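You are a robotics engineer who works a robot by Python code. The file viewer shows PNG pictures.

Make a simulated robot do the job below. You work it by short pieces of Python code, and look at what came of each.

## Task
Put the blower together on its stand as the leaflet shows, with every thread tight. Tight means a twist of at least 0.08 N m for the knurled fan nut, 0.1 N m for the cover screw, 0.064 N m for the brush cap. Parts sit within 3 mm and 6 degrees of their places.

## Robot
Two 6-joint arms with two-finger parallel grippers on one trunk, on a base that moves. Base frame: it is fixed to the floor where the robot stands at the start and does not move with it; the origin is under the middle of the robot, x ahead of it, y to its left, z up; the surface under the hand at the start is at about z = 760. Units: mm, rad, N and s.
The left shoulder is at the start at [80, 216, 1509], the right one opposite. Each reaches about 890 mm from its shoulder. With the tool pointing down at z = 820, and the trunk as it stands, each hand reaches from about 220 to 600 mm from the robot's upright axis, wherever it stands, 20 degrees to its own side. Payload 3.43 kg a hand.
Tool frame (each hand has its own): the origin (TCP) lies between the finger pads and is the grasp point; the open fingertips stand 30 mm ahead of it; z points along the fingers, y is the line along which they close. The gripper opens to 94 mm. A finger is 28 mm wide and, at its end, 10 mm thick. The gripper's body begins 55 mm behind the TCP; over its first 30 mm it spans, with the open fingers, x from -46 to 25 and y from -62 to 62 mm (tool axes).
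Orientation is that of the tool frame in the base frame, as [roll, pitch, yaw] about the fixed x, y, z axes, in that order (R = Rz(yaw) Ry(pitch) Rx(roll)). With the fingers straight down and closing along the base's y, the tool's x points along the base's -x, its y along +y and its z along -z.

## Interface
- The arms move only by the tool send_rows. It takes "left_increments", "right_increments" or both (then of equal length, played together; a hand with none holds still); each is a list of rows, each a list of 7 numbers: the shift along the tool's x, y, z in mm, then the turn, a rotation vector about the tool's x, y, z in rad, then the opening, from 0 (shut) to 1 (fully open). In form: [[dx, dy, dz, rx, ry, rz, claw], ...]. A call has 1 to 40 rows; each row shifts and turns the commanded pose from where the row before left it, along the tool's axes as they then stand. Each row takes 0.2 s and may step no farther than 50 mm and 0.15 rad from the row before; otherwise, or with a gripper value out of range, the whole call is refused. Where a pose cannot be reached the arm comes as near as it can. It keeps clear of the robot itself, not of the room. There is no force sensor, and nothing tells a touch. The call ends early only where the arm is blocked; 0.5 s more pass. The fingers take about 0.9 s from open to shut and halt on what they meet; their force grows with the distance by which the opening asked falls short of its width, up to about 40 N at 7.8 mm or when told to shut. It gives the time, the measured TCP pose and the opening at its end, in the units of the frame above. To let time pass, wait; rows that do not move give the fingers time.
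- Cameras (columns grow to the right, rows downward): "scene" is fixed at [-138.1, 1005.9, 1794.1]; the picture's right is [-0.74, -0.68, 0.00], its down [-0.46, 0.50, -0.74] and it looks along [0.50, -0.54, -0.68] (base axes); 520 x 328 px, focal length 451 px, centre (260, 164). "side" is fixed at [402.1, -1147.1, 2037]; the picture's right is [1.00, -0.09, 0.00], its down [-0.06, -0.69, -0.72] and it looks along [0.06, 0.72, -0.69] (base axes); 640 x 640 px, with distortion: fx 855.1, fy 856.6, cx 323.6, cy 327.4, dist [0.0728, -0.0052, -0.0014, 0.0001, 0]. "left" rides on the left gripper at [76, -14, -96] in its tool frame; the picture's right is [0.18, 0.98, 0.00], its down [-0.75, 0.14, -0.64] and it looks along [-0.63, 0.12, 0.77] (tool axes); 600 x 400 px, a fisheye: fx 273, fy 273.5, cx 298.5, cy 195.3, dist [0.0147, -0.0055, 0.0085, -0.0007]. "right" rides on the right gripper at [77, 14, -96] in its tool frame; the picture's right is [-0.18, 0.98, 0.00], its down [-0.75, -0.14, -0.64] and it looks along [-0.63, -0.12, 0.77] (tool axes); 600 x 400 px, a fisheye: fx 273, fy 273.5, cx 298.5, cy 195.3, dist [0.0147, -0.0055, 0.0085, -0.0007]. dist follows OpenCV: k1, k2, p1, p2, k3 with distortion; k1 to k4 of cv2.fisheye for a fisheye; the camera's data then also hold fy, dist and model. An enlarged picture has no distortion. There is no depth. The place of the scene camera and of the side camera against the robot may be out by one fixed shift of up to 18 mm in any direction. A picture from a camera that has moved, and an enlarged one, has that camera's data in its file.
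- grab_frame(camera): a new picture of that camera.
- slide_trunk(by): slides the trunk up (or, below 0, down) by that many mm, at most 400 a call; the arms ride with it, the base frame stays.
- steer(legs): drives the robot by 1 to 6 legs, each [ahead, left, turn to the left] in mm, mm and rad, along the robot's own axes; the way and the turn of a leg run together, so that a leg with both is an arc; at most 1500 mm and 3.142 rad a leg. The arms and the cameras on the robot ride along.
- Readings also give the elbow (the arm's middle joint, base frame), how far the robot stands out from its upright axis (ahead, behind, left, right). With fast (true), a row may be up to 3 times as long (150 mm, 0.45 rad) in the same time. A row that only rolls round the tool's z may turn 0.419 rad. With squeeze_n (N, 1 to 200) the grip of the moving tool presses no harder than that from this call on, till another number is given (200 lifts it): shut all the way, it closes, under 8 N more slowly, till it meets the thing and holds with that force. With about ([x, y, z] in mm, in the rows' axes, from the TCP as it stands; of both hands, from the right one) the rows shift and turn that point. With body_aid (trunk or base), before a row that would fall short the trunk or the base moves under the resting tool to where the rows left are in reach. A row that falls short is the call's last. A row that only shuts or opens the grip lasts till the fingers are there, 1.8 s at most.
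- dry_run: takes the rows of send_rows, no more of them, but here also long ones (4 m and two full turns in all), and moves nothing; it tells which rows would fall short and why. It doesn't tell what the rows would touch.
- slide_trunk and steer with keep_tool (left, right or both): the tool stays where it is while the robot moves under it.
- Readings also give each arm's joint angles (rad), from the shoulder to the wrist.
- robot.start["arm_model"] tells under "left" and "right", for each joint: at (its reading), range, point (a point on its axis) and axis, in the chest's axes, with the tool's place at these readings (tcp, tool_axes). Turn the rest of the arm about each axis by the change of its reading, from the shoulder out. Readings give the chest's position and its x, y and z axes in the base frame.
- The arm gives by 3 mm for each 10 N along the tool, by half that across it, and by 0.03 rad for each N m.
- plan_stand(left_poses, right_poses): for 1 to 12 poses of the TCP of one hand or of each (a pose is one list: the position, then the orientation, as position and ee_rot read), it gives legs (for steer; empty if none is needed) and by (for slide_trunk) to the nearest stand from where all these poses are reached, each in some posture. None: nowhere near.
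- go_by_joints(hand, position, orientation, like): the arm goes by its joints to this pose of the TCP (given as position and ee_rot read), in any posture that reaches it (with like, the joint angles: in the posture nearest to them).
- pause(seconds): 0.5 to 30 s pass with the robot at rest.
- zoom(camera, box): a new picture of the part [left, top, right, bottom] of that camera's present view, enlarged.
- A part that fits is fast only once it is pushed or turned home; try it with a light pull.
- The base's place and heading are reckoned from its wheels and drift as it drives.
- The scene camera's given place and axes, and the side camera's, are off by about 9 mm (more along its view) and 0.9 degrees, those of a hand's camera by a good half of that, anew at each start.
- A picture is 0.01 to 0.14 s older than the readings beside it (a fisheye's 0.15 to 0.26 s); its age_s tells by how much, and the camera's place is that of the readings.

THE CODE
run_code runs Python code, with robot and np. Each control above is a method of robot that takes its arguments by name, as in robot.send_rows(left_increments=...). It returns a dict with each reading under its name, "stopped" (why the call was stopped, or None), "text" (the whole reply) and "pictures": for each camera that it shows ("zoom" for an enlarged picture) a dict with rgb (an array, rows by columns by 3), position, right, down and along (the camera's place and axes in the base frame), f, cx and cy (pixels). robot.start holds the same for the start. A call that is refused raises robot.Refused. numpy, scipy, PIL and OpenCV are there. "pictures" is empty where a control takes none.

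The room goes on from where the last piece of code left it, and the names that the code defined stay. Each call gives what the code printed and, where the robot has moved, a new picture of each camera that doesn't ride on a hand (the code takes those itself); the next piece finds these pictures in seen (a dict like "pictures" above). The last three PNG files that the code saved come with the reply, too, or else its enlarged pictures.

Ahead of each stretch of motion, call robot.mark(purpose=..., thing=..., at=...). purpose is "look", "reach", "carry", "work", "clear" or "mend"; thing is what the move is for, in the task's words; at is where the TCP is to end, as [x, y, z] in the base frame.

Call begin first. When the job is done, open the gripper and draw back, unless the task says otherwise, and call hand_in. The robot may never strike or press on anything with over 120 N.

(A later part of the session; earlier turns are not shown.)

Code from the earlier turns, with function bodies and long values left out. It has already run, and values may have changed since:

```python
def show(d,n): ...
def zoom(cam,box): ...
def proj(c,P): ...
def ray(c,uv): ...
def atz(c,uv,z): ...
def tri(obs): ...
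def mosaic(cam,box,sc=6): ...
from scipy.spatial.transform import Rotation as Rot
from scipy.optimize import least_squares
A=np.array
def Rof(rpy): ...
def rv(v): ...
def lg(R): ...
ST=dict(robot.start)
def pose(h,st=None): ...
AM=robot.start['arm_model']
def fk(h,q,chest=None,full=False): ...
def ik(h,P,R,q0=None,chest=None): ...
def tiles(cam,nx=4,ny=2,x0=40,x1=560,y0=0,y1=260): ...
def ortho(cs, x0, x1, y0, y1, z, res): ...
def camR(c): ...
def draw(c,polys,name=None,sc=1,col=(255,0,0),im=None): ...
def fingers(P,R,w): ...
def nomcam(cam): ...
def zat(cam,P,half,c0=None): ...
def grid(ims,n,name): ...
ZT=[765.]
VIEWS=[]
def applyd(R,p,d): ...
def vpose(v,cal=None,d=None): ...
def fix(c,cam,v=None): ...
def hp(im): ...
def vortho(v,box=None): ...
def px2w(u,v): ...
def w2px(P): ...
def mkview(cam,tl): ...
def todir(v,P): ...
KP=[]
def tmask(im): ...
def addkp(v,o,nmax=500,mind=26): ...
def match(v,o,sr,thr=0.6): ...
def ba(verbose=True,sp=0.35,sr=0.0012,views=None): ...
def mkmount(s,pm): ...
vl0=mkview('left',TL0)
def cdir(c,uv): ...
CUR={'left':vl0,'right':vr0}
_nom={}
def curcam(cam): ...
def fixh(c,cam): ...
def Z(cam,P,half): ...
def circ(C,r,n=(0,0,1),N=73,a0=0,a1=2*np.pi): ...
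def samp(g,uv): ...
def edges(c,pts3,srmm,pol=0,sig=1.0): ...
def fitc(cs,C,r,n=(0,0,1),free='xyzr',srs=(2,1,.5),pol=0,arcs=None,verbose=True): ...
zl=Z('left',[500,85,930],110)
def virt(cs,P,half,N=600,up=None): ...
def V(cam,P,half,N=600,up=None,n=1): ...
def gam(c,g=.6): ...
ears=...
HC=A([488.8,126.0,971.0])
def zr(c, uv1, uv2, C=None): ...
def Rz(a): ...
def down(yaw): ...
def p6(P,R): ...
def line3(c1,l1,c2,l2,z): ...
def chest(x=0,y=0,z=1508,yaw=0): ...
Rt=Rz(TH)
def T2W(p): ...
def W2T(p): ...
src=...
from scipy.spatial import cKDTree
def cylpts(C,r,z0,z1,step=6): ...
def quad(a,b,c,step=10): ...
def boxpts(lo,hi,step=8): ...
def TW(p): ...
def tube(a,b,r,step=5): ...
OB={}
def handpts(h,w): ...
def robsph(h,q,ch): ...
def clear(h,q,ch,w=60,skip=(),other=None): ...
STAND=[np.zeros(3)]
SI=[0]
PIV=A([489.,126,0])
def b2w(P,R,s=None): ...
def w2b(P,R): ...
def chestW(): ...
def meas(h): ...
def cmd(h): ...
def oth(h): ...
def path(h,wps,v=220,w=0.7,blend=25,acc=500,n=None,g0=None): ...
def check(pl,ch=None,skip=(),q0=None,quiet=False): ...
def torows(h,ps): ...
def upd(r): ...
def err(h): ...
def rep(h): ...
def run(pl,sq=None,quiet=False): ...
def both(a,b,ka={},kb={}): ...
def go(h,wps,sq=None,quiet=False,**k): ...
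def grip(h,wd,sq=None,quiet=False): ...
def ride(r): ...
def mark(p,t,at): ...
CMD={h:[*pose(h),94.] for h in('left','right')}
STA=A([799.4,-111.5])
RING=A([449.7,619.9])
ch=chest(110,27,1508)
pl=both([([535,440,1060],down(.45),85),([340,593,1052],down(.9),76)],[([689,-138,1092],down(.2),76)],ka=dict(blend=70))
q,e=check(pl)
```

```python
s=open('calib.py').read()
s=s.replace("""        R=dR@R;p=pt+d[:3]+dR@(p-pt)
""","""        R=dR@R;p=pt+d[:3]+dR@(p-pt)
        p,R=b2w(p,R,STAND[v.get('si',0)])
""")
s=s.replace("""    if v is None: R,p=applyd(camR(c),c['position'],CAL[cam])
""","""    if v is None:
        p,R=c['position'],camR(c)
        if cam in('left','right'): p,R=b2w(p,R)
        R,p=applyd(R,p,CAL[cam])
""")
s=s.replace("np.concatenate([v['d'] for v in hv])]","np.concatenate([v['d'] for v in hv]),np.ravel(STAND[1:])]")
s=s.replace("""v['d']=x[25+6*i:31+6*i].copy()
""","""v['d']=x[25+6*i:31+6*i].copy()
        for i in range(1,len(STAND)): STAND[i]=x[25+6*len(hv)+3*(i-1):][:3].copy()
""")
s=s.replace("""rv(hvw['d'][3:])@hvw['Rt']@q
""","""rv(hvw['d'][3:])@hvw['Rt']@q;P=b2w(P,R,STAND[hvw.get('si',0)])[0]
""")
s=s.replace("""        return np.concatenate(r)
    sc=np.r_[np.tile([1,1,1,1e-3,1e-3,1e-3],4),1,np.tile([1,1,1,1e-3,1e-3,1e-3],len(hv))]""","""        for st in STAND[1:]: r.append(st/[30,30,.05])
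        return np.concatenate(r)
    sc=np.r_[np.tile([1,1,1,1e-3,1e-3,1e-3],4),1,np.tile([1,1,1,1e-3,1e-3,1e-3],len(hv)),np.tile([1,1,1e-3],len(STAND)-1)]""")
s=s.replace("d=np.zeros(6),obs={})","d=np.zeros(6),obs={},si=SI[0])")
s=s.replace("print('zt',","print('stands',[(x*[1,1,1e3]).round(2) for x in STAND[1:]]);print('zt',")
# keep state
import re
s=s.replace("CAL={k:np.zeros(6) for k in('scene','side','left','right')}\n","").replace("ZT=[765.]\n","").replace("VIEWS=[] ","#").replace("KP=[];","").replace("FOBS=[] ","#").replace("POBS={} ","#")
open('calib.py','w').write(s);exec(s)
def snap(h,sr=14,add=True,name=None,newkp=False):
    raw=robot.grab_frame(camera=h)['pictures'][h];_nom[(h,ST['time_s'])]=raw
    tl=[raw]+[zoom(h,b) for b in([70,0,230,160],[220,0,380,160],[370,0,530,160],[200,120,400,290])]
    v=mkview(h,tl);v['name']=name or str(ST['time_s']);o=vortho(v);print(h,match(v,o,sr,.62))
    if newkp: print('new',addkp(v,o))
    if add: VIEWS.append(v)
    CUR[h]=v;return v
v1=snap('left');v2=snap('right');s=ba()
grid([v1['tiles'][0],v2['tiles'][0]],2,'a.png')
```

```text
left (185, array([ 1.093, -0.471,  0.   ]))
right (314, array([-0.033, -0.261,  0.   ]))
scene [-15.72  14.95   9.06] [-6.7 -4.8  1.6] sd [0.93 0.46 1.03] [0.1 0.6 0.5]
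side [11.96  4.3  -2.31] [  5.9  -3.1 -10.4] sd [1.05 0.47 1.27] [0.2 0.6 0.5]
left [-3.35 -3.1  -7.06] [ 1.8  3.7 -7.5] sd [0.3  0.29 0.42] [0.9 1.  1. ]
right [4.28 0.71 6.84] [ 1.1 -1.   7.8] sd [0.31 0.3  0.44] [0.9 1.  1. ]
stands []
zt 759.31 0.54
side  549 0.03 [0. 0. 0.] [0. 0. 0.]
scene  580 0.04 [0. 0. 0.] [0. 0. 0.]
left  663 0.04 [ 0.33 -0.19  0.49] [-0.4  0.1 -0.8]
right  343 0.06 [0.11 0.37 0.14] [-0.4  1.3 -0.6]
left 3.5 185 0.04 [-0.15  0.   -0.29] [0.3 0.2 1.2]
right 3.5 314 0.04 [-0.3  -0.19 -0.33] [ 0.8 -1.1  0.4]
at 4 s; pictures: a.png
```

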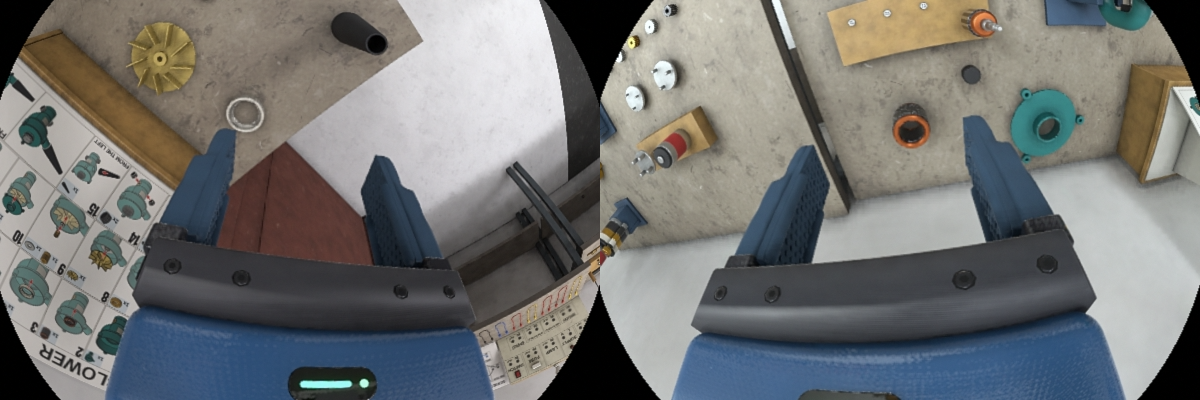

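```python
mark('reach','stator',[*STA,833])
r=robot.steer(legs=[[110,27,0]]);ride(r);print(r['text'],r['stopped'])
if not r['stopped']:
    r=robot.slide_trunk(by=-195);ride(r);print(r['text'],r['stopped'])
STAND.append(np.zeros(3));SI[0]=1
v1=snap('left',30);v2=snap('right',30);s=ba()
grid([v1['tiles'][0],v2['tiles'][0]],2,'a.png')
```

```text
time_s: 5.8
left_position: [447.3, 620.1, 1051.9]
left_ee_rot: [-3.139, -0.002, -2.239]
left_grip_width: 76.6
left_joint angles: [0.969, 0.318, 0.0, 1.628, 0.002, -1.946, -0.07]
left_elbow: [272.4, 364.0, 1173.8]
right_position: [800.2, -108.4, 1089.8]
right_ee_rot: [-3.14, -0.003, -2.935]
right_grip_width: 75.9
right_joint angles: [-0.129, 0.84, 0.0, 0.855, -0.002, -1.698, -0.075]
right_elbow: [482.3, -150.9, 1292.9]
trunk travel left (down, up): [-840.0, 0.0]
robot x, y, heading: [111.8, 24.1, 0.006]
stands out: [739.0, 385.0, 646.0, 334.0]
chest position: [110.8, 26.7, 1507.9]
chest axes: [[1.0, 0.0029, -0.0014], [-0.0029, 1.0, -0.0005], [0.0014, 0.0005, 1.0]] None
time_s: 8.7
left_position: [446.3, 619.0, 857.2]
left_ee_rot: [-3.139, -0.001, -2.239]
left_grip_width: 76.6
left_joint angles: [0.969, 0.318, 0.0, 1.627, 0.002, -1.944, -0.068]
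left_elbow: [272.5, 366.0, 981.6]
right_position: [800.0, -108.7, 897.1]
right_ee_rot: [-3.14, -0.002, -2.935]
right_grip_width: 75.9
right_joint angles: [-0.129, 0.84, 0.0, 0.853, -0.002, -1.695, -0.075]
right_elbow: [481.5, -151.0, 1099.4]
trunk travel left (down, up): [-645.0, 195.0]
robot x, y, heading: [111.7, 24.1, 0.006]
stands out: [737.0, 385.0, 646.0, 334.0]
chest position: [110.4, 27.1, 1313.1]
chest axes: [[1.0, 0.0029, 0.0], [-0.0029, 1.0, 0.0], [0.0, 0.0, 1.0]] None
left (93, array([-1.914, -1.274,  0.   ]))
right (156, array([-2.904,  1.377,  0.   ]))
scene [-16.16  15.21   9.72] [-6.7 -4.6  1.8] sd [0.89 0.42 0.86] [0.1 0.6 0.5]
side [11.66  4.67 -1.69] [  5.9  -2.9 -10.2] sd [1.   0.44 1.05] [0.2 0.5 0.5]
left [-3.18 -3.02 -6.73] [ 2.   3.5 -6.8] sd [0.29 0.28 0.41] [0.8 0.9 0.9]
right [4.11 0.83 7.13] [ 1.4 -1.4  8.4] sd [0.3  0.29 0.42] [0.8 0.8 0.9]
stands [array([ 2.1 , -0.37, -1.63])]
zt 758.82 0.47
side  551 0.03 [0. 0. 0.] [0. 0. 0.]
scene  581 0.04 [0. 0. 0.] [0. 0. 0.]
left  664 0.05 [ 0.28 -0.4   0.14] [-0.6 -0.1 -0.4]
right  343 0.07 [-0.01  0.63 -0.23] [-0.5  1.2 -0.3]
left 3.5 185 0.05 [ 0.16 -0.25 -0.62] [ 0.2 -0.1  1.5]
right 3.5 314 0.05 [-0.44  0.02 -0.69] [ 0.7 -1.2  0.8]
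left 8.7 93 0.06 [-0.52  0.7   0.68] [ 0.3  0.7 -0.8]
right 8.7 156 0.08 [ 0.52 -0.7   0.74] [ 0.1  0.1 -0.8]
at 9 s; pictures: scene, side, a.png
```

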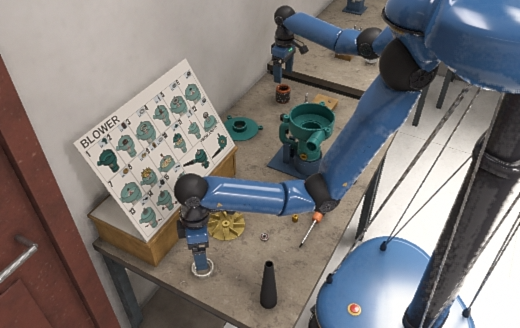

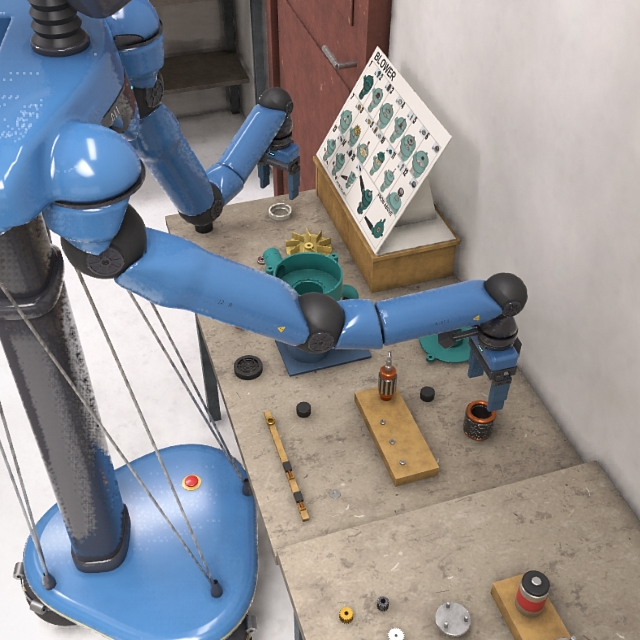

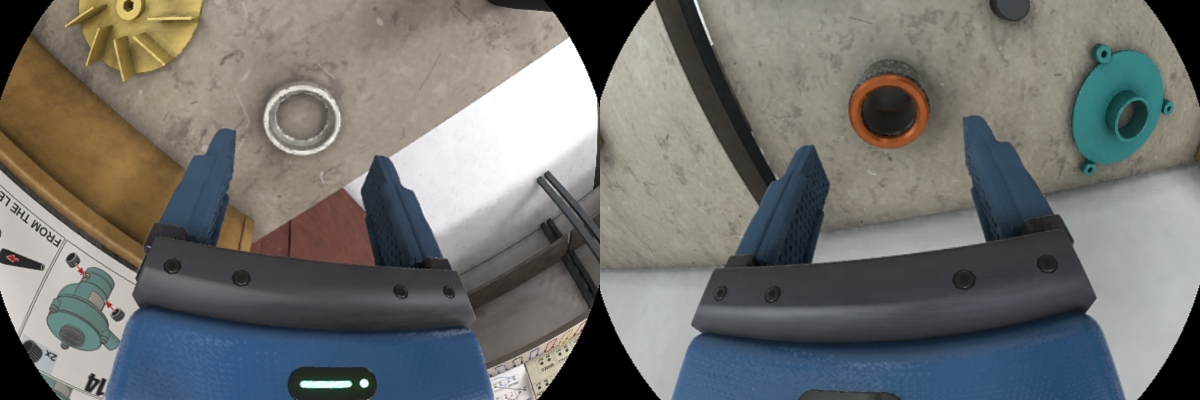

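```python
def tcp(h):
    v=CUR[h];return b2w(v['pt']+v['d'][:3],rv(v['d'][3:])@v['Rt'],STAND[v['si']])
def refix(c):
    return c
a1=V('right',[*STA,805],42);a2=V('side',[*STA,800],45,up=[0,0,1]);a3=V('scene',[*STA,800],45,up=[0,0,1])
c1=fitc([a1,a2,a3],[*STA,812],19.2,srs=(1.5,.7,.4));c2=fitc([a1,a2,a3],[*STA,812],27.7,srs=(1.5,.7,.4))
b1=V('left',[*RING,768],42);b2=V('side',[*RING,768],42,up=[0,0,1]);b3=V('scene',[*RING,768],42,up=[0,0,1])
c3=fitc([b1,b2,b3],[*RING,773],25.3,srs=(1.5,.7,.4));c4=fitc([b1,b3],[*RING,759.5],20,srs=(1.5,.7,.4))
grid([draw(x,[circ(*c1),circ(*c2)]) for x in(a1,a2,a3)]+[draw(x,[circ(*c3),circ(*c4)]) for x in(b1,b2,b3)],3,'a.png')
for h in CMD: print(h,tcp(h)[0],cmd(h)[0],fk(h,ST[h+'_joint angles'],chestW())[0])
```

```text
C [ 798.46 -111.35  813.45] r 19.32 tilt  res 0.136 inl 97 / 363
C [ 800.25 -112.3   811.67] r 28.36 tilt  res 0.149 inl 142 / 363
C [450.   620.75 771.24] r 25.23 tilt  res 0.101 inl 181 / 363
C [450.31 621.06 762.11] r 19.92 tilt  res 0.037 inl 177 / 242
left [449.452 619.623 858.48 ] [449.204 618.698 857.2  ] [450.695 620.584 857.303]
right [ 799.277 -109.467  897.341] [ 801.72  -109.576  897.1  ] [ 801.092 -108.938  896.141]
at 9 s; pictures: a.png
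```

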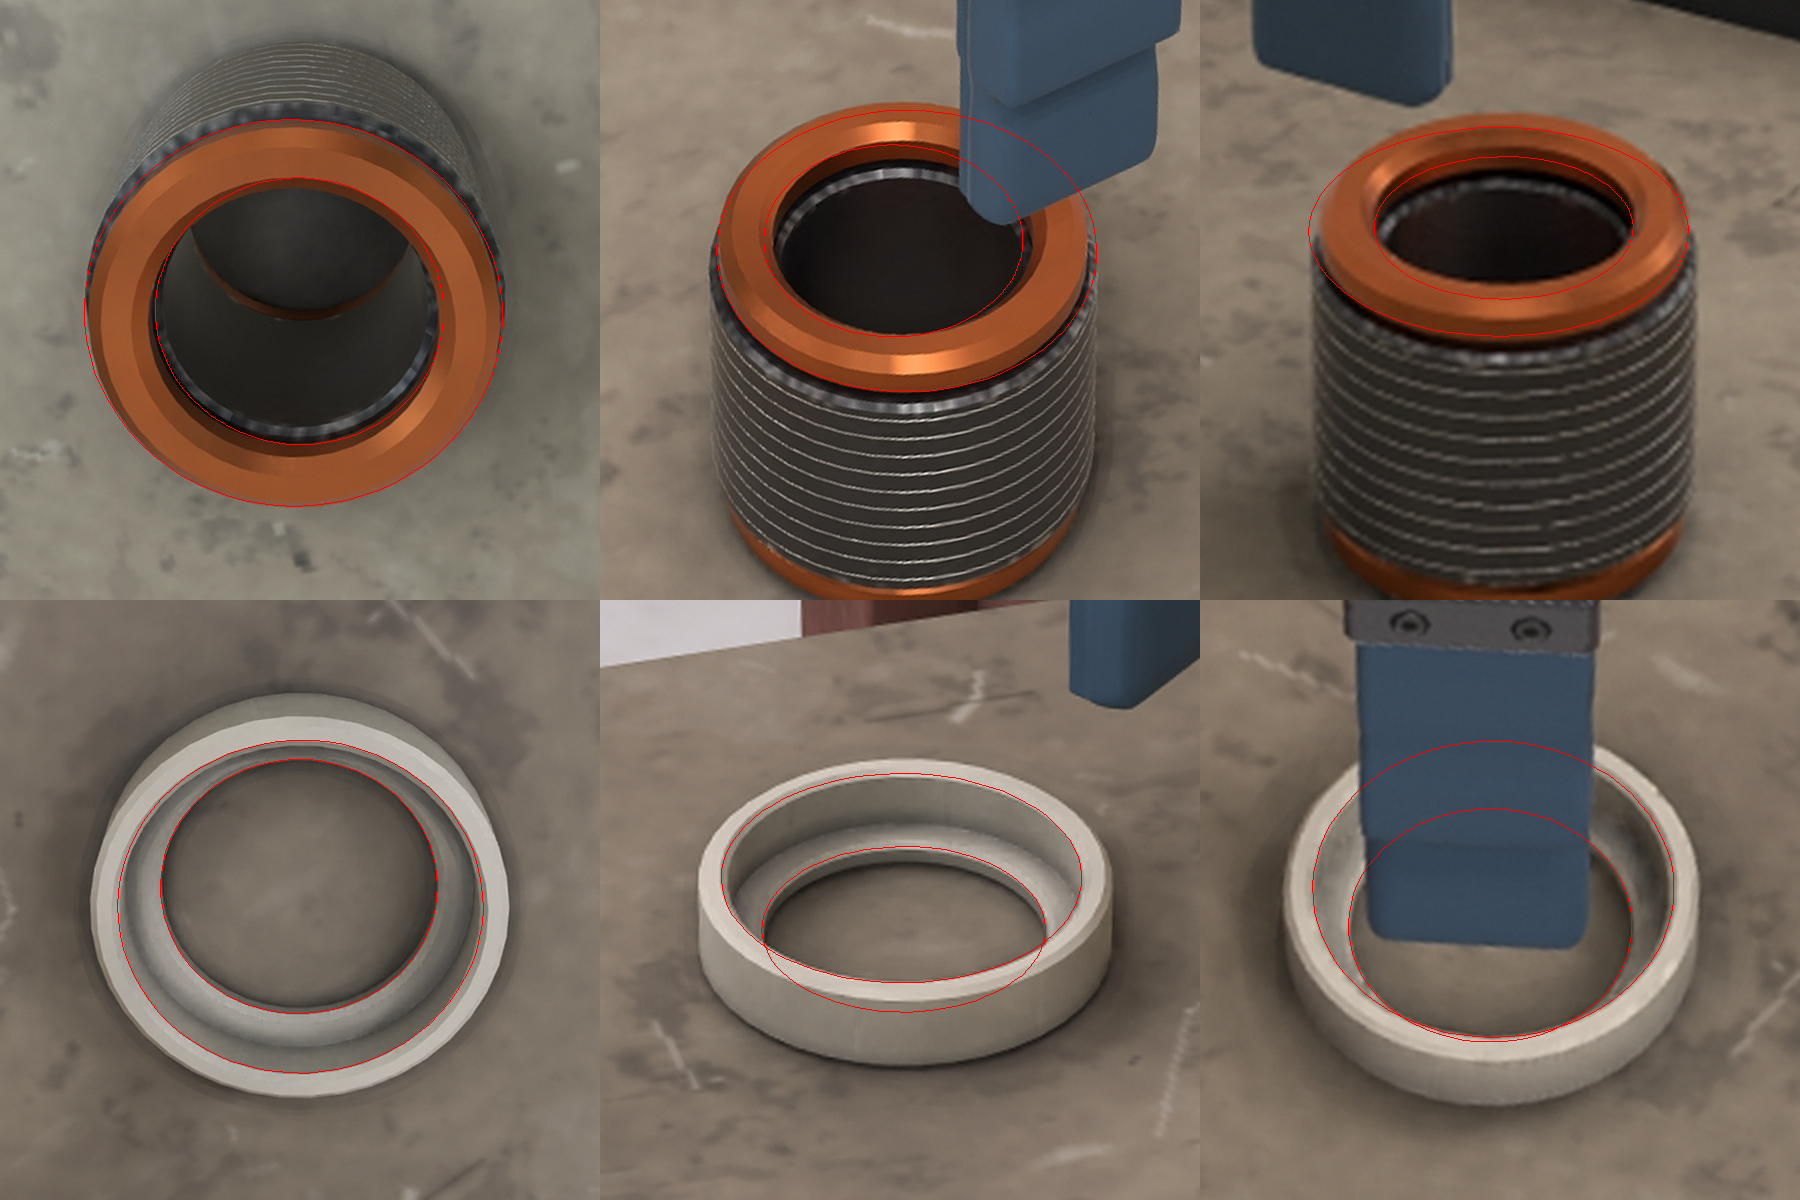

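```python
def sync(h):
    P,R=tcp(h);CMD[h]=[*w2b(P,R),CMD[h][2]]
for h in CMD: sync(h)
STA=A([799.0,-111.6]);RING=A([450.1,620.8])
pl=both([([*RING,830],down(.9),72),([*RING,797.3],None,70)],[([*STA,865],down(.2),72),([*STA,830],None,70)],ka=dict(v=100),kb=dict(v=100))
q,e=check(pl)
if e<1:
    mark('reach','stator',[*STA,830]);run(pl)
    for h in CMD: snap(h,add=False) if False else None
    ims=[V('left',[*RING,768],60),V('right',[*STA,805],60),V('scene',[*RING,768],60,up=[0,0,1]),V('side',[*STA,800],60,up=[0,0,1])]
    grid(ims,2,'a.png')
```

```text
left rows 5 ikerr (0.0, 4) margin (0.12, 5) dq 0.05 q [ 0.97  0.29  0.    1.48 -0.   -1.77 -0.07] {'leaflet': (32, 3), 'table': (8, 4)}
right rows 5 ikerr (0.0, 4) margin (0.38, 5) dq 0.09 q [-0.12  0.87  0.    0.59  0.   -1.46 -0.07] {'stator': (6, 3), 'table': (40, 4)}
["left joints allow a turn about the tool's z of: [2.793, -2.967]", "right joints allow a turn about the tool's z of: [2.967, -2.793]"]
left t 10.3 pos [450.1 620.6 795.1] err [ 0.  -0.2 -2.2] [-3. -1.  1.] w 71.0 q [ 0.97  0.29  0.    1.47  0.   -1.76 -0.07] chest z 1313.0
right t 10.3 pos [ 799.2 -112.1  829.7] err [ 0.2 -0.5 -0.3] [-2.  3.  5.] w 71.2 q [-0.13  0.88  0.    0.55 -0.   -1.44 -0.08] chest z 1313.0
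at 10 s; pictures: scene, side, a.png
```

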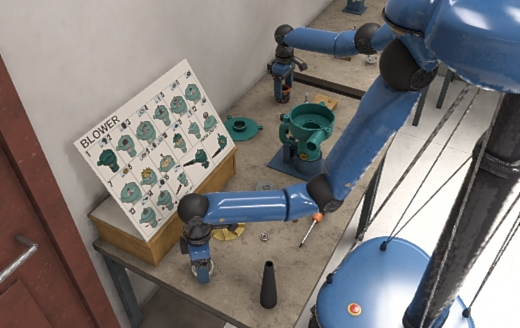

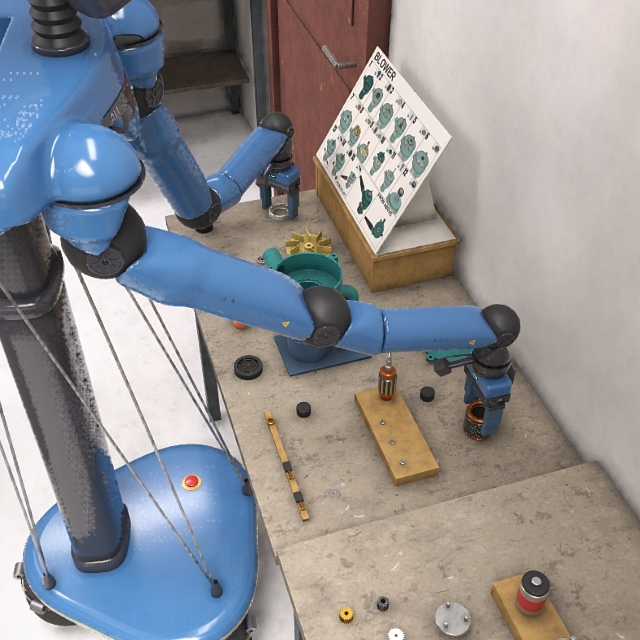

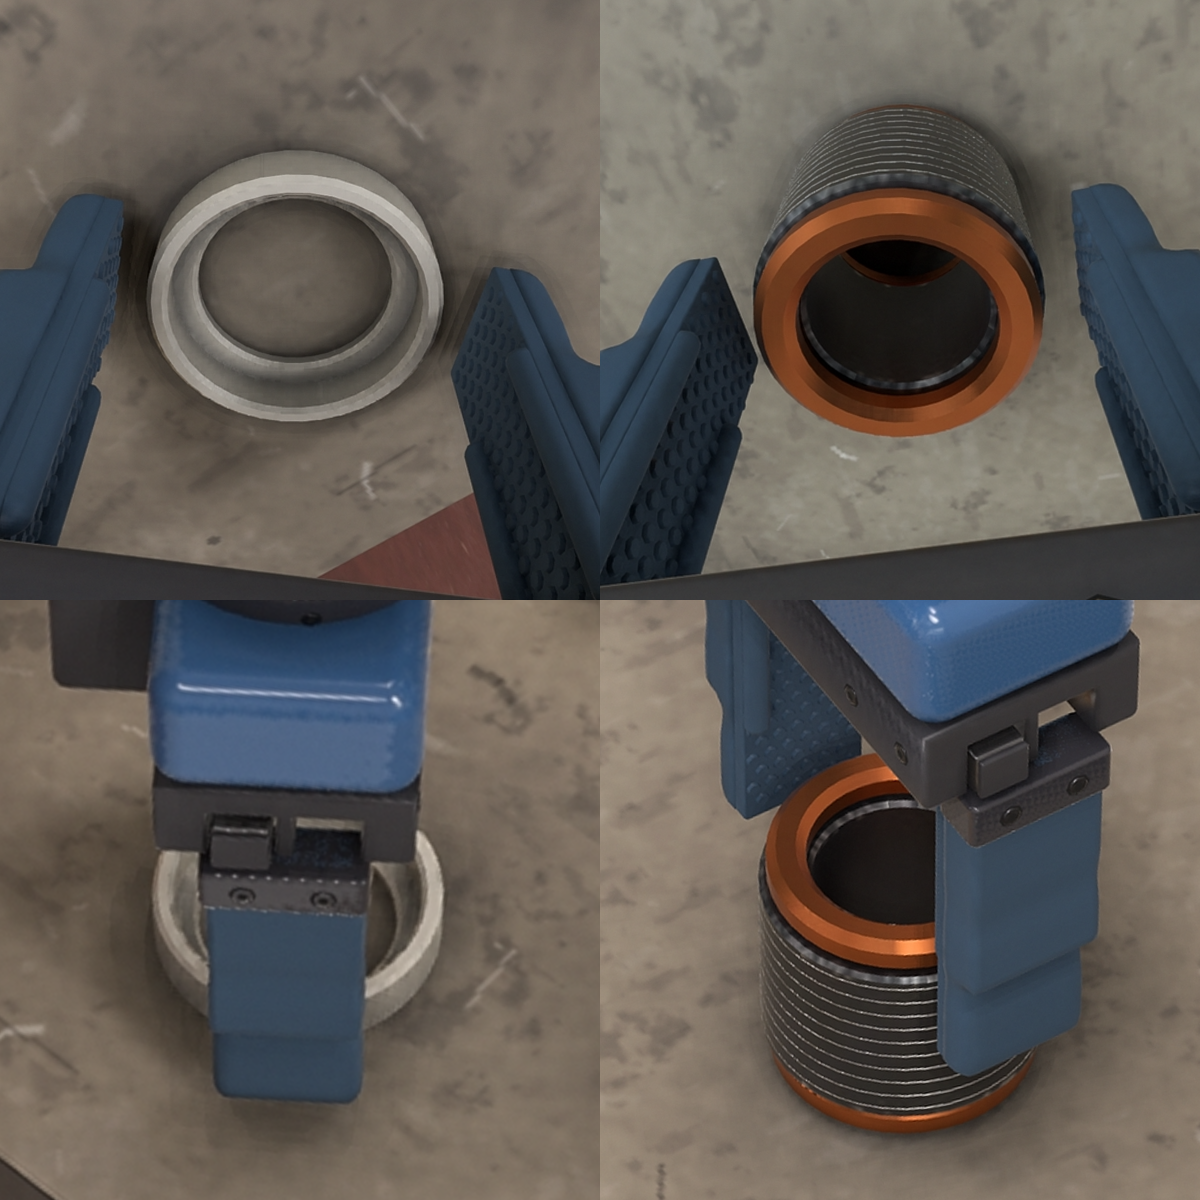

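```python
def solve_d(v,sp=1.0,sr=.003):
    I=A(sorted(v['obs']),int)
    if len(I)<4: print('too few points',len(I));return
    D=A([v['obs'][i] for i in I]);K=A([KP[i]['P'][:2] for i in I])
    def f(d):
        R,p=vpose(v,d=d);W=D@R.T;Q=p[:2]+W[:,:2]*((ZT[0]-p[2])/W[:,2])[:,None]
        return np.r_[(Q-K).ravel()/.15,d/np.r_[[sp]*3,[sr]*3]/2]
    for fs in(10,3,1):
        s=least_squares(f,v['d'],x_scale=[1,1,1,1e-3,1e-3,1e-3],loss='cauchy',f_scale=fs);v['d']=s.x
    e=np.linalg.norm(s.fun[:-6].reshape(-1,2),axis=1)*.15
    sd=np.sqrt(np.diag(np.linalg.pinv(s.jac.T@s.jac)))
    return int((e<.3).sum()),round(float(np.median(e)),2),sd[:3].round(2)
def loc(h,add=False,sr=12,full=True,dosync=False):
    raw=robot.grab_frame(camera=h)['pictures'][h];_nom[(h,ST['time_s'])]=raw
    tl=[raw]+([zoom(h,b) for b in([70,0,230,160],[220,0,380,160],[370,0,530,160])] if full else [])
    v=mkview(h,tl);v['name']=str(ST['time_s']);o=vortho(v);match(v,o,sr,.6);q=solve_d(v);CUR[h]=v
    if add: VIEWS.append(v)
    P,R=tcp(h);Pc,Rc=cmd(h)
    print('loc',h,q,'d',v['d'][:3].round(2),(v['d'][3:]*1e3).round(1),'tcp',P.round(2),'-cmd',(P-Pc).round(2),(lg(R@Rc.T)*1e3).round(1))
    if dosync: sync(h)
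    return v
for h in CMD: loc(h,add=True)
```

```text
loc left (59, 0.07, array([0.05, 0.05, 0.05])) d [-0.61  0.59 -0.82] [1.3 1.4 1.9] tcp [448.9  620.28 796.35] -cmd [-1.2  -0.52 -0.95] [-1.7 -0.6  1.1]
loc right (81, 0.11, array([0.04, 0.03, 0.04])) d [-1.38 -0.29  1.37] [ 1.6 -4.3  0.5] tcp [ 797.91 -111.4   829.84] -cmd [-1.09  0.2  -0.16] [-2.3 -0.2  5.5]
at 10 s; pictures: 164_zoom.png, 165_zoom.png, 166_zoom.png
```

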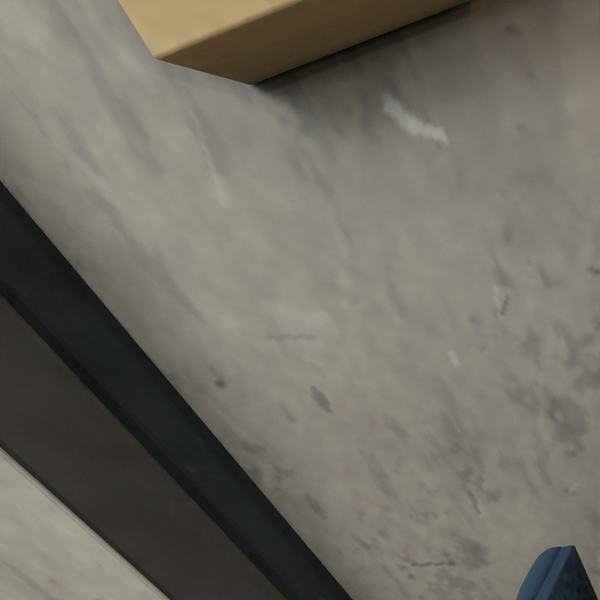

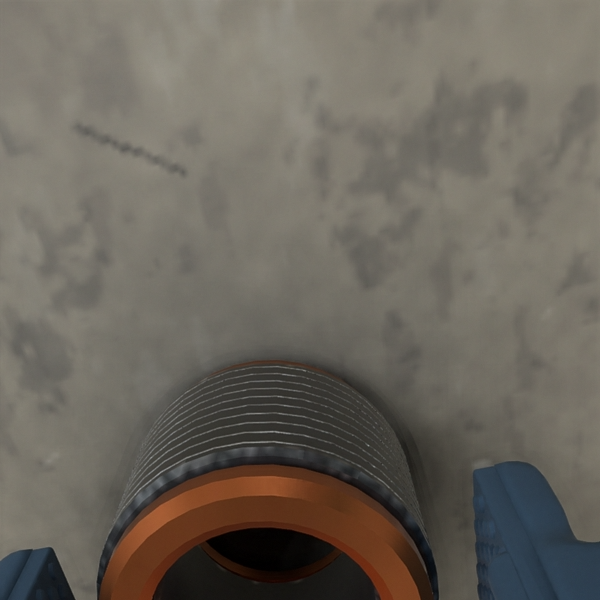

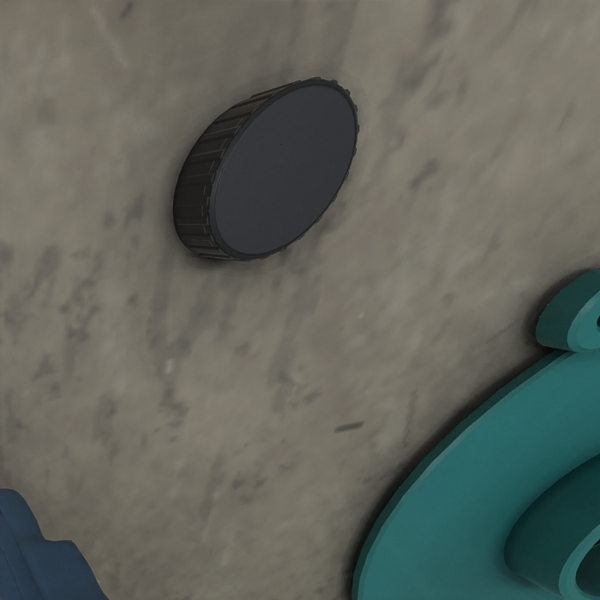

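```python
for h in CMD: sync(h)
run({'left':[(A([*RING,797.3]),down(.9),62),(A([*RING,797.3]),down(.9),52)]+[(A([*RING,797.3]),down(.9),52)]*2,'right':[(A([*STA,830]),down(.2),62),(A([*STA,830]),down(.2),45)]})
for h in CMD: loc(h,add=True)
a1=V('right',[*STA,805],42);b1=V('left',[*RING,768],42)
c4=fitc([b1],[*RING,762.1],19.92,free='xy',srs=(1.5,.7,.4))
c1=fitc([a1],[*STA,811.7],27.6,free='xyr',srs=(1.5,.7,.4))
grid([draw(a1,[circ(*c1)]),draw(b1,[circ(*c4)])],2,'a.png')
```

```text
["left joints allow a turn about the tool's z of: [2.793, -2.967]", "right joints allow a turn about the tool's z of: [2.967, -2.793]"]
left t 11.5 pos [450.9 622.2 797.7] err [0.8 1.4 0.4] [-3. -1.  1.] w 56.5 q [ 0.97  0.3   0.    1.47  0.   -1.76 -0.07] chest z 1313.0
right t 11.5 pos [ 800.5 -112.4  828.8] err [ 1.5 -0.8 -1.2] [ 3. -8. -5.] w 57.4 q [-0.12  0.88  0.    0.56  0.   -1.44 -0.07] chest z 1313.0
loc left (60, 0.09, array([0.05, 0.06, 0.05])) d [-1.45  0.14 -1.38] [1.6 0.5 0.7] tcp [450.38 621.28 797.79] -cmd [0.28 0.48 0.49] [-2.3 -0.3  0.9]
loc right (88, 0.1, array([0.05, 0.04, 0.04])) d [-0.09  0.13  1.07] [-0.9 -5.1  1.5] tcp [ 799.11 -112.36  829.54] -cmd [ 0.11 -0.76 -0.46] [ 3.3 -7.2 -3.2]
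C [450.49 621.74 762.1 ] r 19.92 tilt  res 0.083 inl 120 / 121
C [ 799.64 -112.26  811.7 ] r 27.99 tilt  res 0.122 inl 48 / 121
at 12 s; pictures: scene, side, a.png
```

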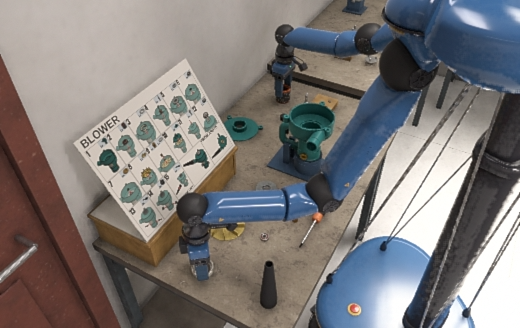

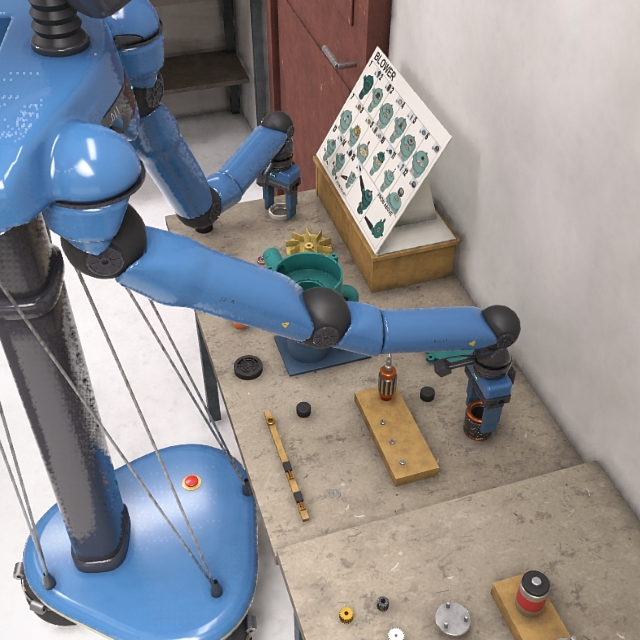

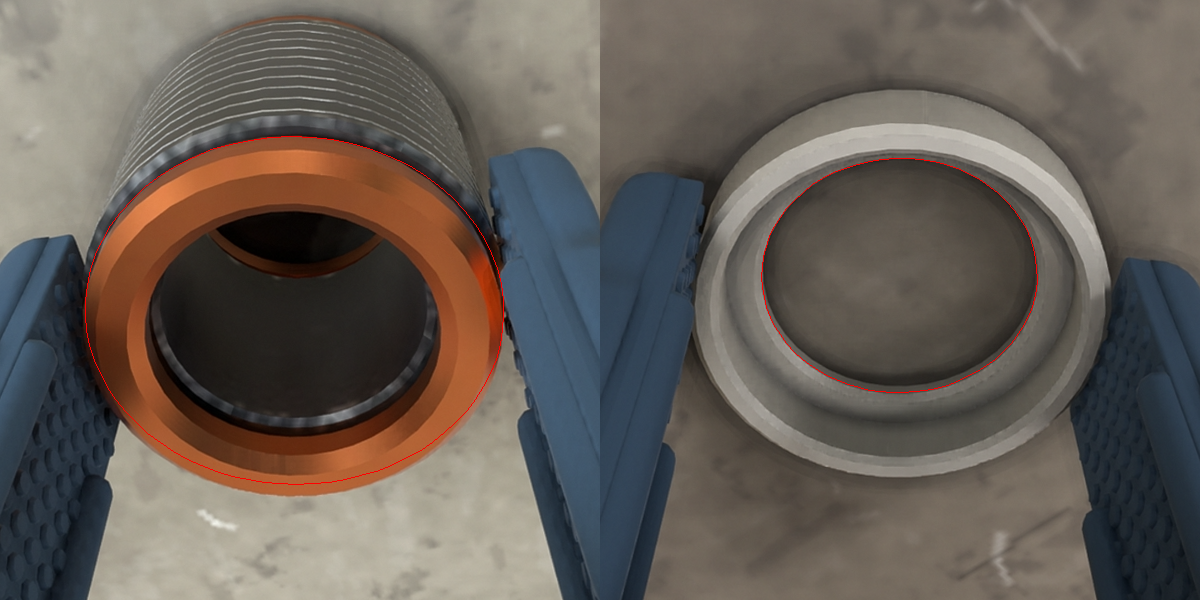

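```python
def ba2(): return ba(sp=.7,sr=.002)
s=ba2()
def reV(c):
    "same picture, present calibration"
    cam=c['cam'];return virt([fixh(x['raw'],cam) if cam in('left','right') else fix(x['raw'],cam) for x in c['srcs']],c['position']+c['along']*100,100*300/c['f'])
a1=V('right',[*STA,805],42,900);b1=V('left',[*RING,768],42);a2=V('side',[*STA,800],45,up=[0,0,1])
c4=fitc([b1],[*RING,762.1],19.92,free='xy',srs=(1.5,.7,.4))
cs=[]
for r_,z_ in((25.5,815),(21.3,815),(19.3,812.5)):
    cs.append(fitc([a1],[799.2,-112.2,z_],r_,free='xyr',srs=(1,.5,.3)))
draw(a1,[circ(*c) for c in cs],'a.png')
h1=V('scene',HC-[0,0,20],90,700,up=[0,0,1],n=2);h2=V('side',HC-[0,0,20],90,700,up=[0,0,1])
vl=virt([fix(zl['raw'],'left',vl0)],HC-[0,0,20],95,900,up=[1,0,0])
c1=fitc([h1,h2,vl],HC,63.9,srs=(1,.5,.3));c2=fitc([h1,h2,vl],[*HC[:2],925.6],29.4,srs=(1,.5,.3))
grid([draw(h,[circ(*c1),circ(*c2)]) for h in(h1,h2)],2,'b.png')
```

```text
scene [-16.07  15.03  10.7 ] [-6.6 -4.5  1.9] sd [1.21 0.48 1.08] [0.1 0.7 0.7]
side [11.45  4.44 -0.53] [  5.8  -2.8 -10.1] sd [1.35 0.49 1.3 ] [0.2 0.7 0.7]
left [-3.27 -3.38 -6.62] [ 1.3  3.7 -6.7] sd [0.32 0.31 0.44] [1.1 1.1 1.1]
right [4.1  0.81 6.59] [-0.2 -1.1  8.3] sd [0.32 0.31 0.46] [1.  1.  1.1]
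stands [array([ 1.55, -0.38, -1.32])]
zt 759.15 0.48
side  551 0.03 [0. 0. 0.] [0. 0. 0.]
scene  581 0.04 [0. 0. 0.] [0. 0. 0.]
left  669 0.05 [ 0.34 -0.45  0.38] [-0.9  0.5 -0.6]
right  343 0.07 [ 0.01  0.81 -0.74] [-0.5  2.8 -0.6]
left 3.5 185 0.04 [ 0.15 -0.48 -0.46] [-0.3 -0.5  1.3]
right 3.5 314 0.05 [-0.55  0.1  -1.27] [0.6 0.  0.4]
left 8.7 93 0.06 [0.15 0.56 1.13] [-1.   0.2 -1.5]
right 8.7 156 0.08 [ 0.95 -0.71  0.38] [-0.1  1.7 -1.5]
left 10.3 69 0.08 [ 0.07  0.38 -0.28] [1.3 0.6 1.3]
right 10.3 104 0.08 [-0.86 -0.29  1.04] [ 1.6 -1.8  0. ]
left 11.5 70 0.07 [-0.73 -0.05 -0.86] [1.1 0.3 0.3]
right 11.5 107 0.07 [0.42 0.11 0.74] [-0.9 -2.5  0.9]
C [450.5  621.52 762.1 ] r 19.92 tilt  res 0.131 inl 87 / 121
C [ 800.71 -112.41  815.  ] r 26.0 tilt  res 0.026 inl 111 / 121
C [ 800.7  -112.43  815.  ] r 21.91 tilt  res 0.015 inl 117 / 121
C [ 798.71 -112.34  812.5 ] r 18.87 tilt  res 0.085 inl 82 / 121
C [489.15 126.21 970.98] r 63.78 tilt  res 0.063 inl 286 / 363
C [489.16 126.27 925.97] r 29.3 tilt  res 0.064 inl 217 / 363
at 12 s; pictures: a.png, b.png
```

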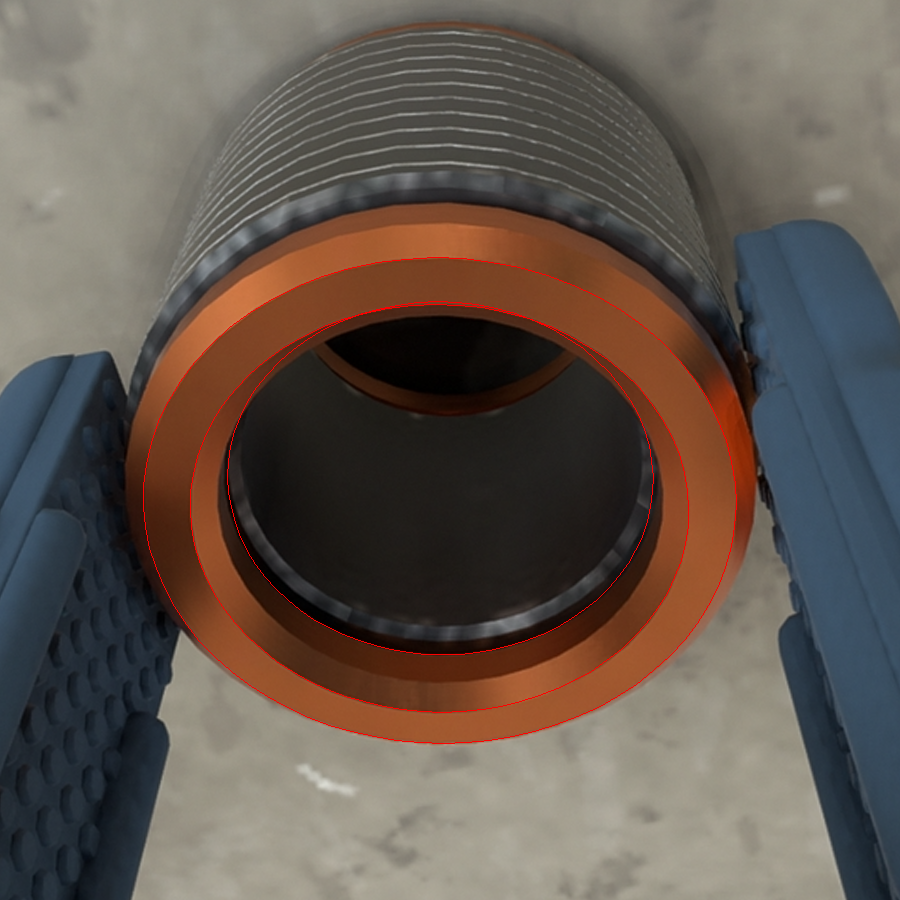

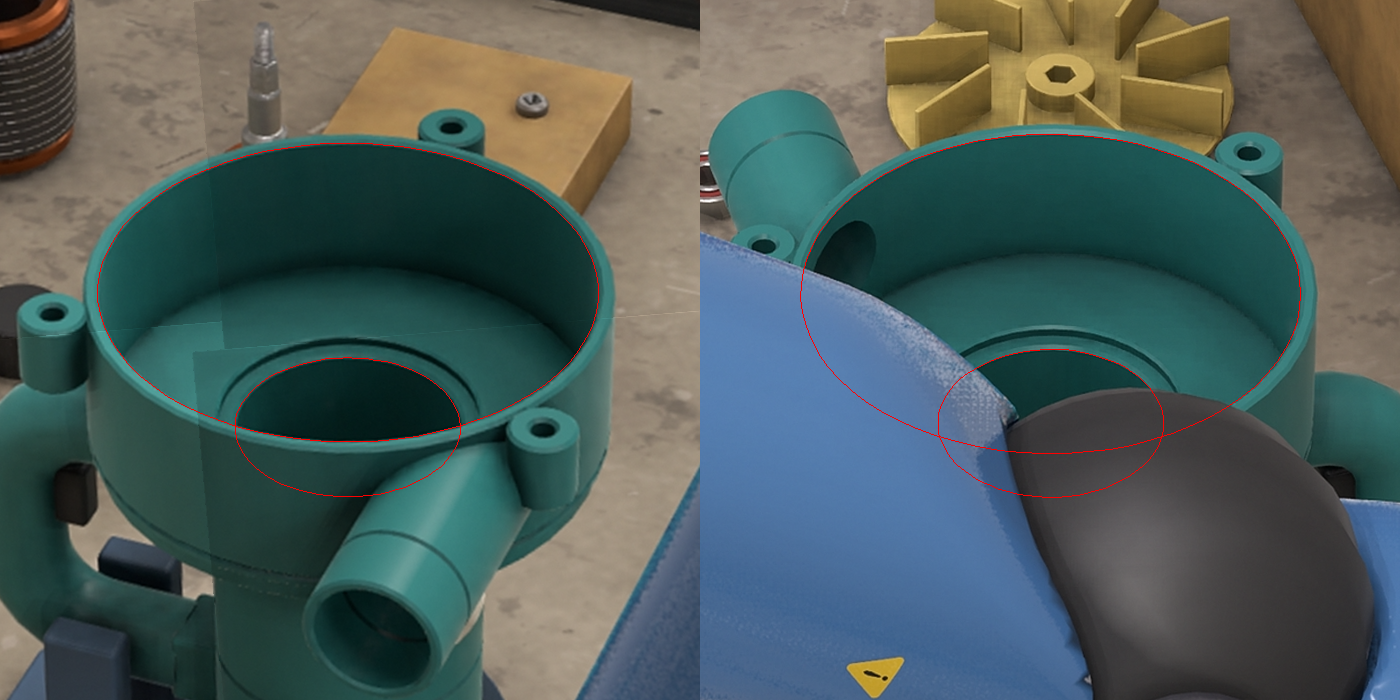

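```python
HC=A([489.15,126.25,971.0])
a3=V('scene',[*STA,800],45,up=[0,0,1])
for z0 in(815.5,816.5,817.5):
    c=fitc([a1,a2,a3],[800.7-(z0-815)*.7,-112.4,z0],21.9*(926-z0)/111,srs=(.6,.4,.3))
    c=fitc([a1,a2,a3],[800.7-(z0-815)*.7,-112.4,z0],26*(926-z0)/111,srs=(.6,.4,.3))
grid([draw(x,[circ(*c)]) for x in(a2,a3)],2,'a.png')
```

```text
C [ 799.31 -112.37  816.95] r 21.51 tilt  res 0.022 inl 208 / 363
C [ 799.35 -112.35  816.91] r 25.53 tilt  res 0.044 inl 195 / 363
C [ 799.31 -112.37  816.94] r 21.5 tilt  res 0.033 inl 214 / 363
C [ 799.33 -112.36  816.93] r 25.52 tilt  res 0.046 inl 205 / 363
C [ 799.3  -112.37  816.95] r 21.5 tilt  res 0.033 inl 210 / 363
C [ 799.29 -112.35  817.  ] r 25.5 tilt  res 0.051 inl 207 / 363
at 12 s; pictures: a.png
```

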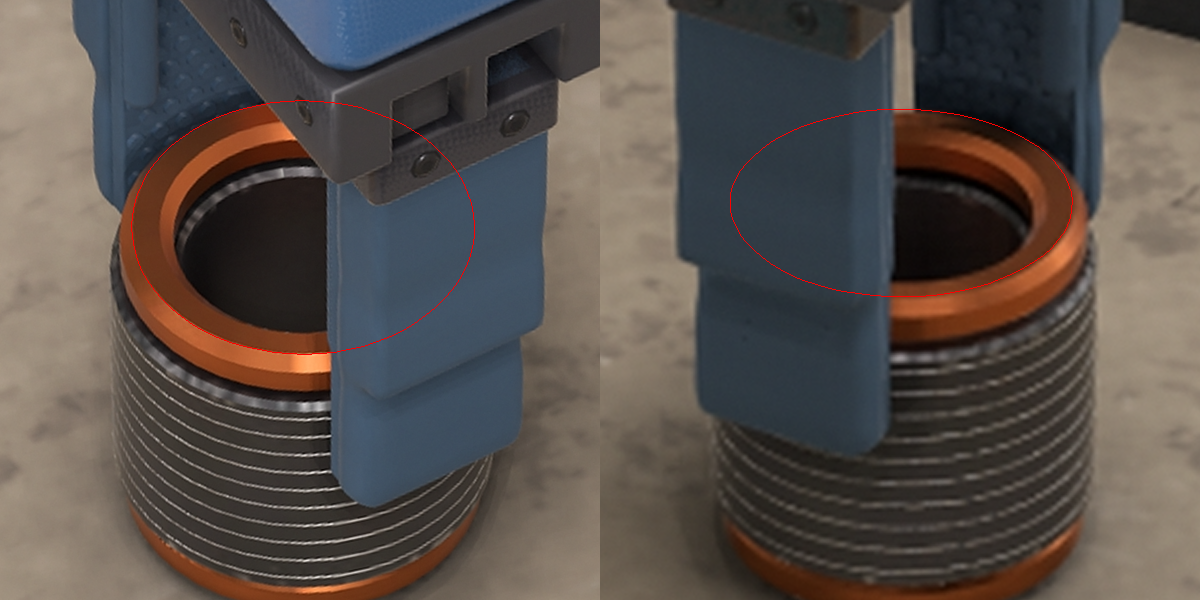

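```python
HOLD={}
def hold(h,P,Rp=np.eye(3)):
    p,R=tcp(h);HOLD[h]=(R.T@(A(P,float)-p),R.T@Rp);print('hold',h,HOLD[h][0].round(2),(HOLD[h][1][:,2]).round(4))
def partto(h,P,Rp=np.eye(3)):
    q,Q=HOLD[h];R=Rp@Q.T;return A(P,float)-R@q,R
def partnow(h):
    p,R=tcp(h);q,Q=HOLD[h];return p+R@q,R@Q
hold('right',[799.32,-112.36,ZT[0]]);hold('left',[450.5,621.6,ZT[0]])
for h in CMD: sync(h)
def trunk(by,keep=None):
    z0=ST['chest position'][2];kw={'keep_tool':keep} if keep else {}
    r=robot.slide_trunk(by=by,**kw);upd(r)
    if r['stopped']: print('STOPPED',r['stopped'])
    for h in CMD:
        if keep not in(h,'both'): CMD[h][0]=CMD[h][0]+[0,0,ST['chest position'][2]-z0]
        rep(h)
mark('carry','stator',[*HC[:2],1003])
trunk(195)
del OB['stator']
P1,R1=partto('right',[*HC[:2],984],Rz(.5));P2,_=partto('right',[*HC[:2],932],Rz(.5))
pl={'right':path('right',[([680,-20,1056],Rz(.2)@cmd('right')[1],None),(P1,R1,None),(P2,None,None)],blend=14)}
q,e=check(pl)
for p,R,g in pl['right']: print((p+R@HOLD['right'][0]-HC).round(0),end='')
```

```text
hold right [ 0.2  -0.26 70.06] [-0.005  0.002 -1.   ]
hold left [-0.56  0.33 39.14] [ 0.002 -0.002 -1.   ]
left t 14.5 pos [450.8 622.5 992.3] err [ 0.4  1.4 -0.7] [-0. -0.  1.] w 56.5 q [ 0.97  0.3   0.    1.47  0.   -1.77 -0.07] chest z 1507.7
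right t 14.5 pos [ 801.1 -113.1 1024.3] err [ 2.  -0.8  0.4] [ 1.  7. -0.] w 57.4 q [-0.12  0.88  0.    0.57  0.   -1.45 -0.07] chest z 1507.7
right rows 13 ikerr (0.0, 12) margin (0.03, 5) dq 0.21 q [-0.81  0.22  0.    1.61  0.   -1.82  0.12] {'housing': (19, 12)}
[ 303. -233.  -15.][ 282. -217.  -10.][ 251. -192.   -1.][ 218. -167.    8.][ 186. -142.   15.][ 153. -117.   15.][119. -91.  14.][ 86. -66.  14.][ 53. -41.  14.][ 20. -15.  13.][-0. -0. -3.][ -0.  -0. -30.][  0.   0. -39.]
at 14 s; pictures: scene, side
```

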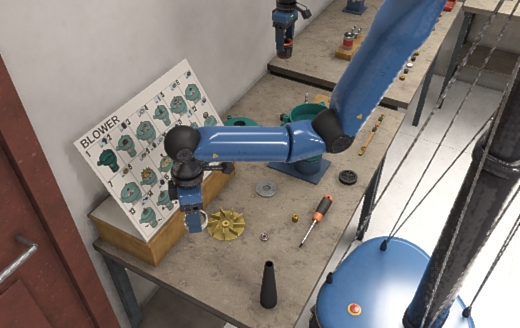

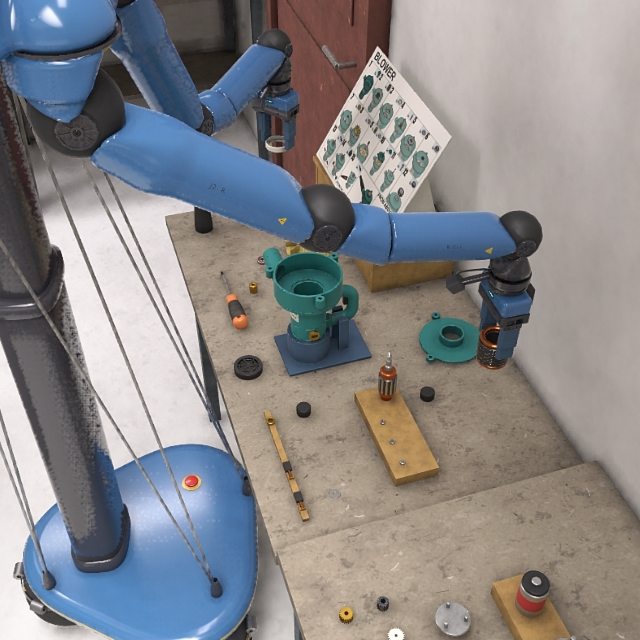

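```python
s=open('motion.py').read().replace("'time_s','left_','right_',","'time_s','left_','right_','left joints','right joints',");open('motion.py','w').write(s)
exec(s[s.index('def run('):s.index('def both(')])
pl={'right':path('right',[([680,-20,1056],Rz(.2)@cmd('right')[1],None),(P1,R1,None),(P2,None,None)],blend=14,v=190,acc=400)}
run(pl)
v=loc('right',add=True)
def inhand(h,zc,r,free='xyz',half=40,srs=(1,.5,.3),N=800):
    P,R=partnow(h);C=P+R@[0,0,zc];c=V(h,C,half,N)
    o=fitc([c],C,r,R[:,2],free=free,srs=srs);print('  shift',(o[0]-C).round(2));return c,o
c,o=inhand('right',57.8,21.5)
print(partnow('right')[0],partnow('right')[1][:,2])
w=V('right',[*HC[:2],950],100,800);rim=fitc([w],HC,63.8,free='xy',srs=(1.5,.7,.3))
grid([draw(c,[circ(*o)]),draw(w,[circ(*rim),circ([*HC[:2],926],29.3)]),V('scene',[*HC[:2],950],80,800,up=[0,0,1]),V('side',[*HC[:2],950],80,800,up=[0,0,1])],2,'a.png')
```

```text
right t 18.0 pos [ 489.6  127.5 1002.8] err [0.6 1.3 0.7] [-5.  1. -4.] w 57.4 q [-0.81  0.23  0.    1.6   0.   -1.83  0.12] chest z 1507.7
loc right (276, 0.13, array([0.04, 0.03, 0.01])) d [0.71 0.83 1.82] [1.3 1.1 0.4] tcp [ 489.69  127.47 1003.02] -cmd [0.73 1.24 0.97] [-6.1  5.2 -2.4]
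C [489.83 127.43 990.81] r 21.5 tilt  res 0.027 inl 120 / 121
  shift [0.01 0.01 0.04]
[489.516 127.069 932.969] [0.005 0.006 1.   ]
C [488.28 125.69 971.  ] r 63.8 tilt  res 0.147 inl 35 / 121
at 18 s; pictures: scene, side, a.png
```

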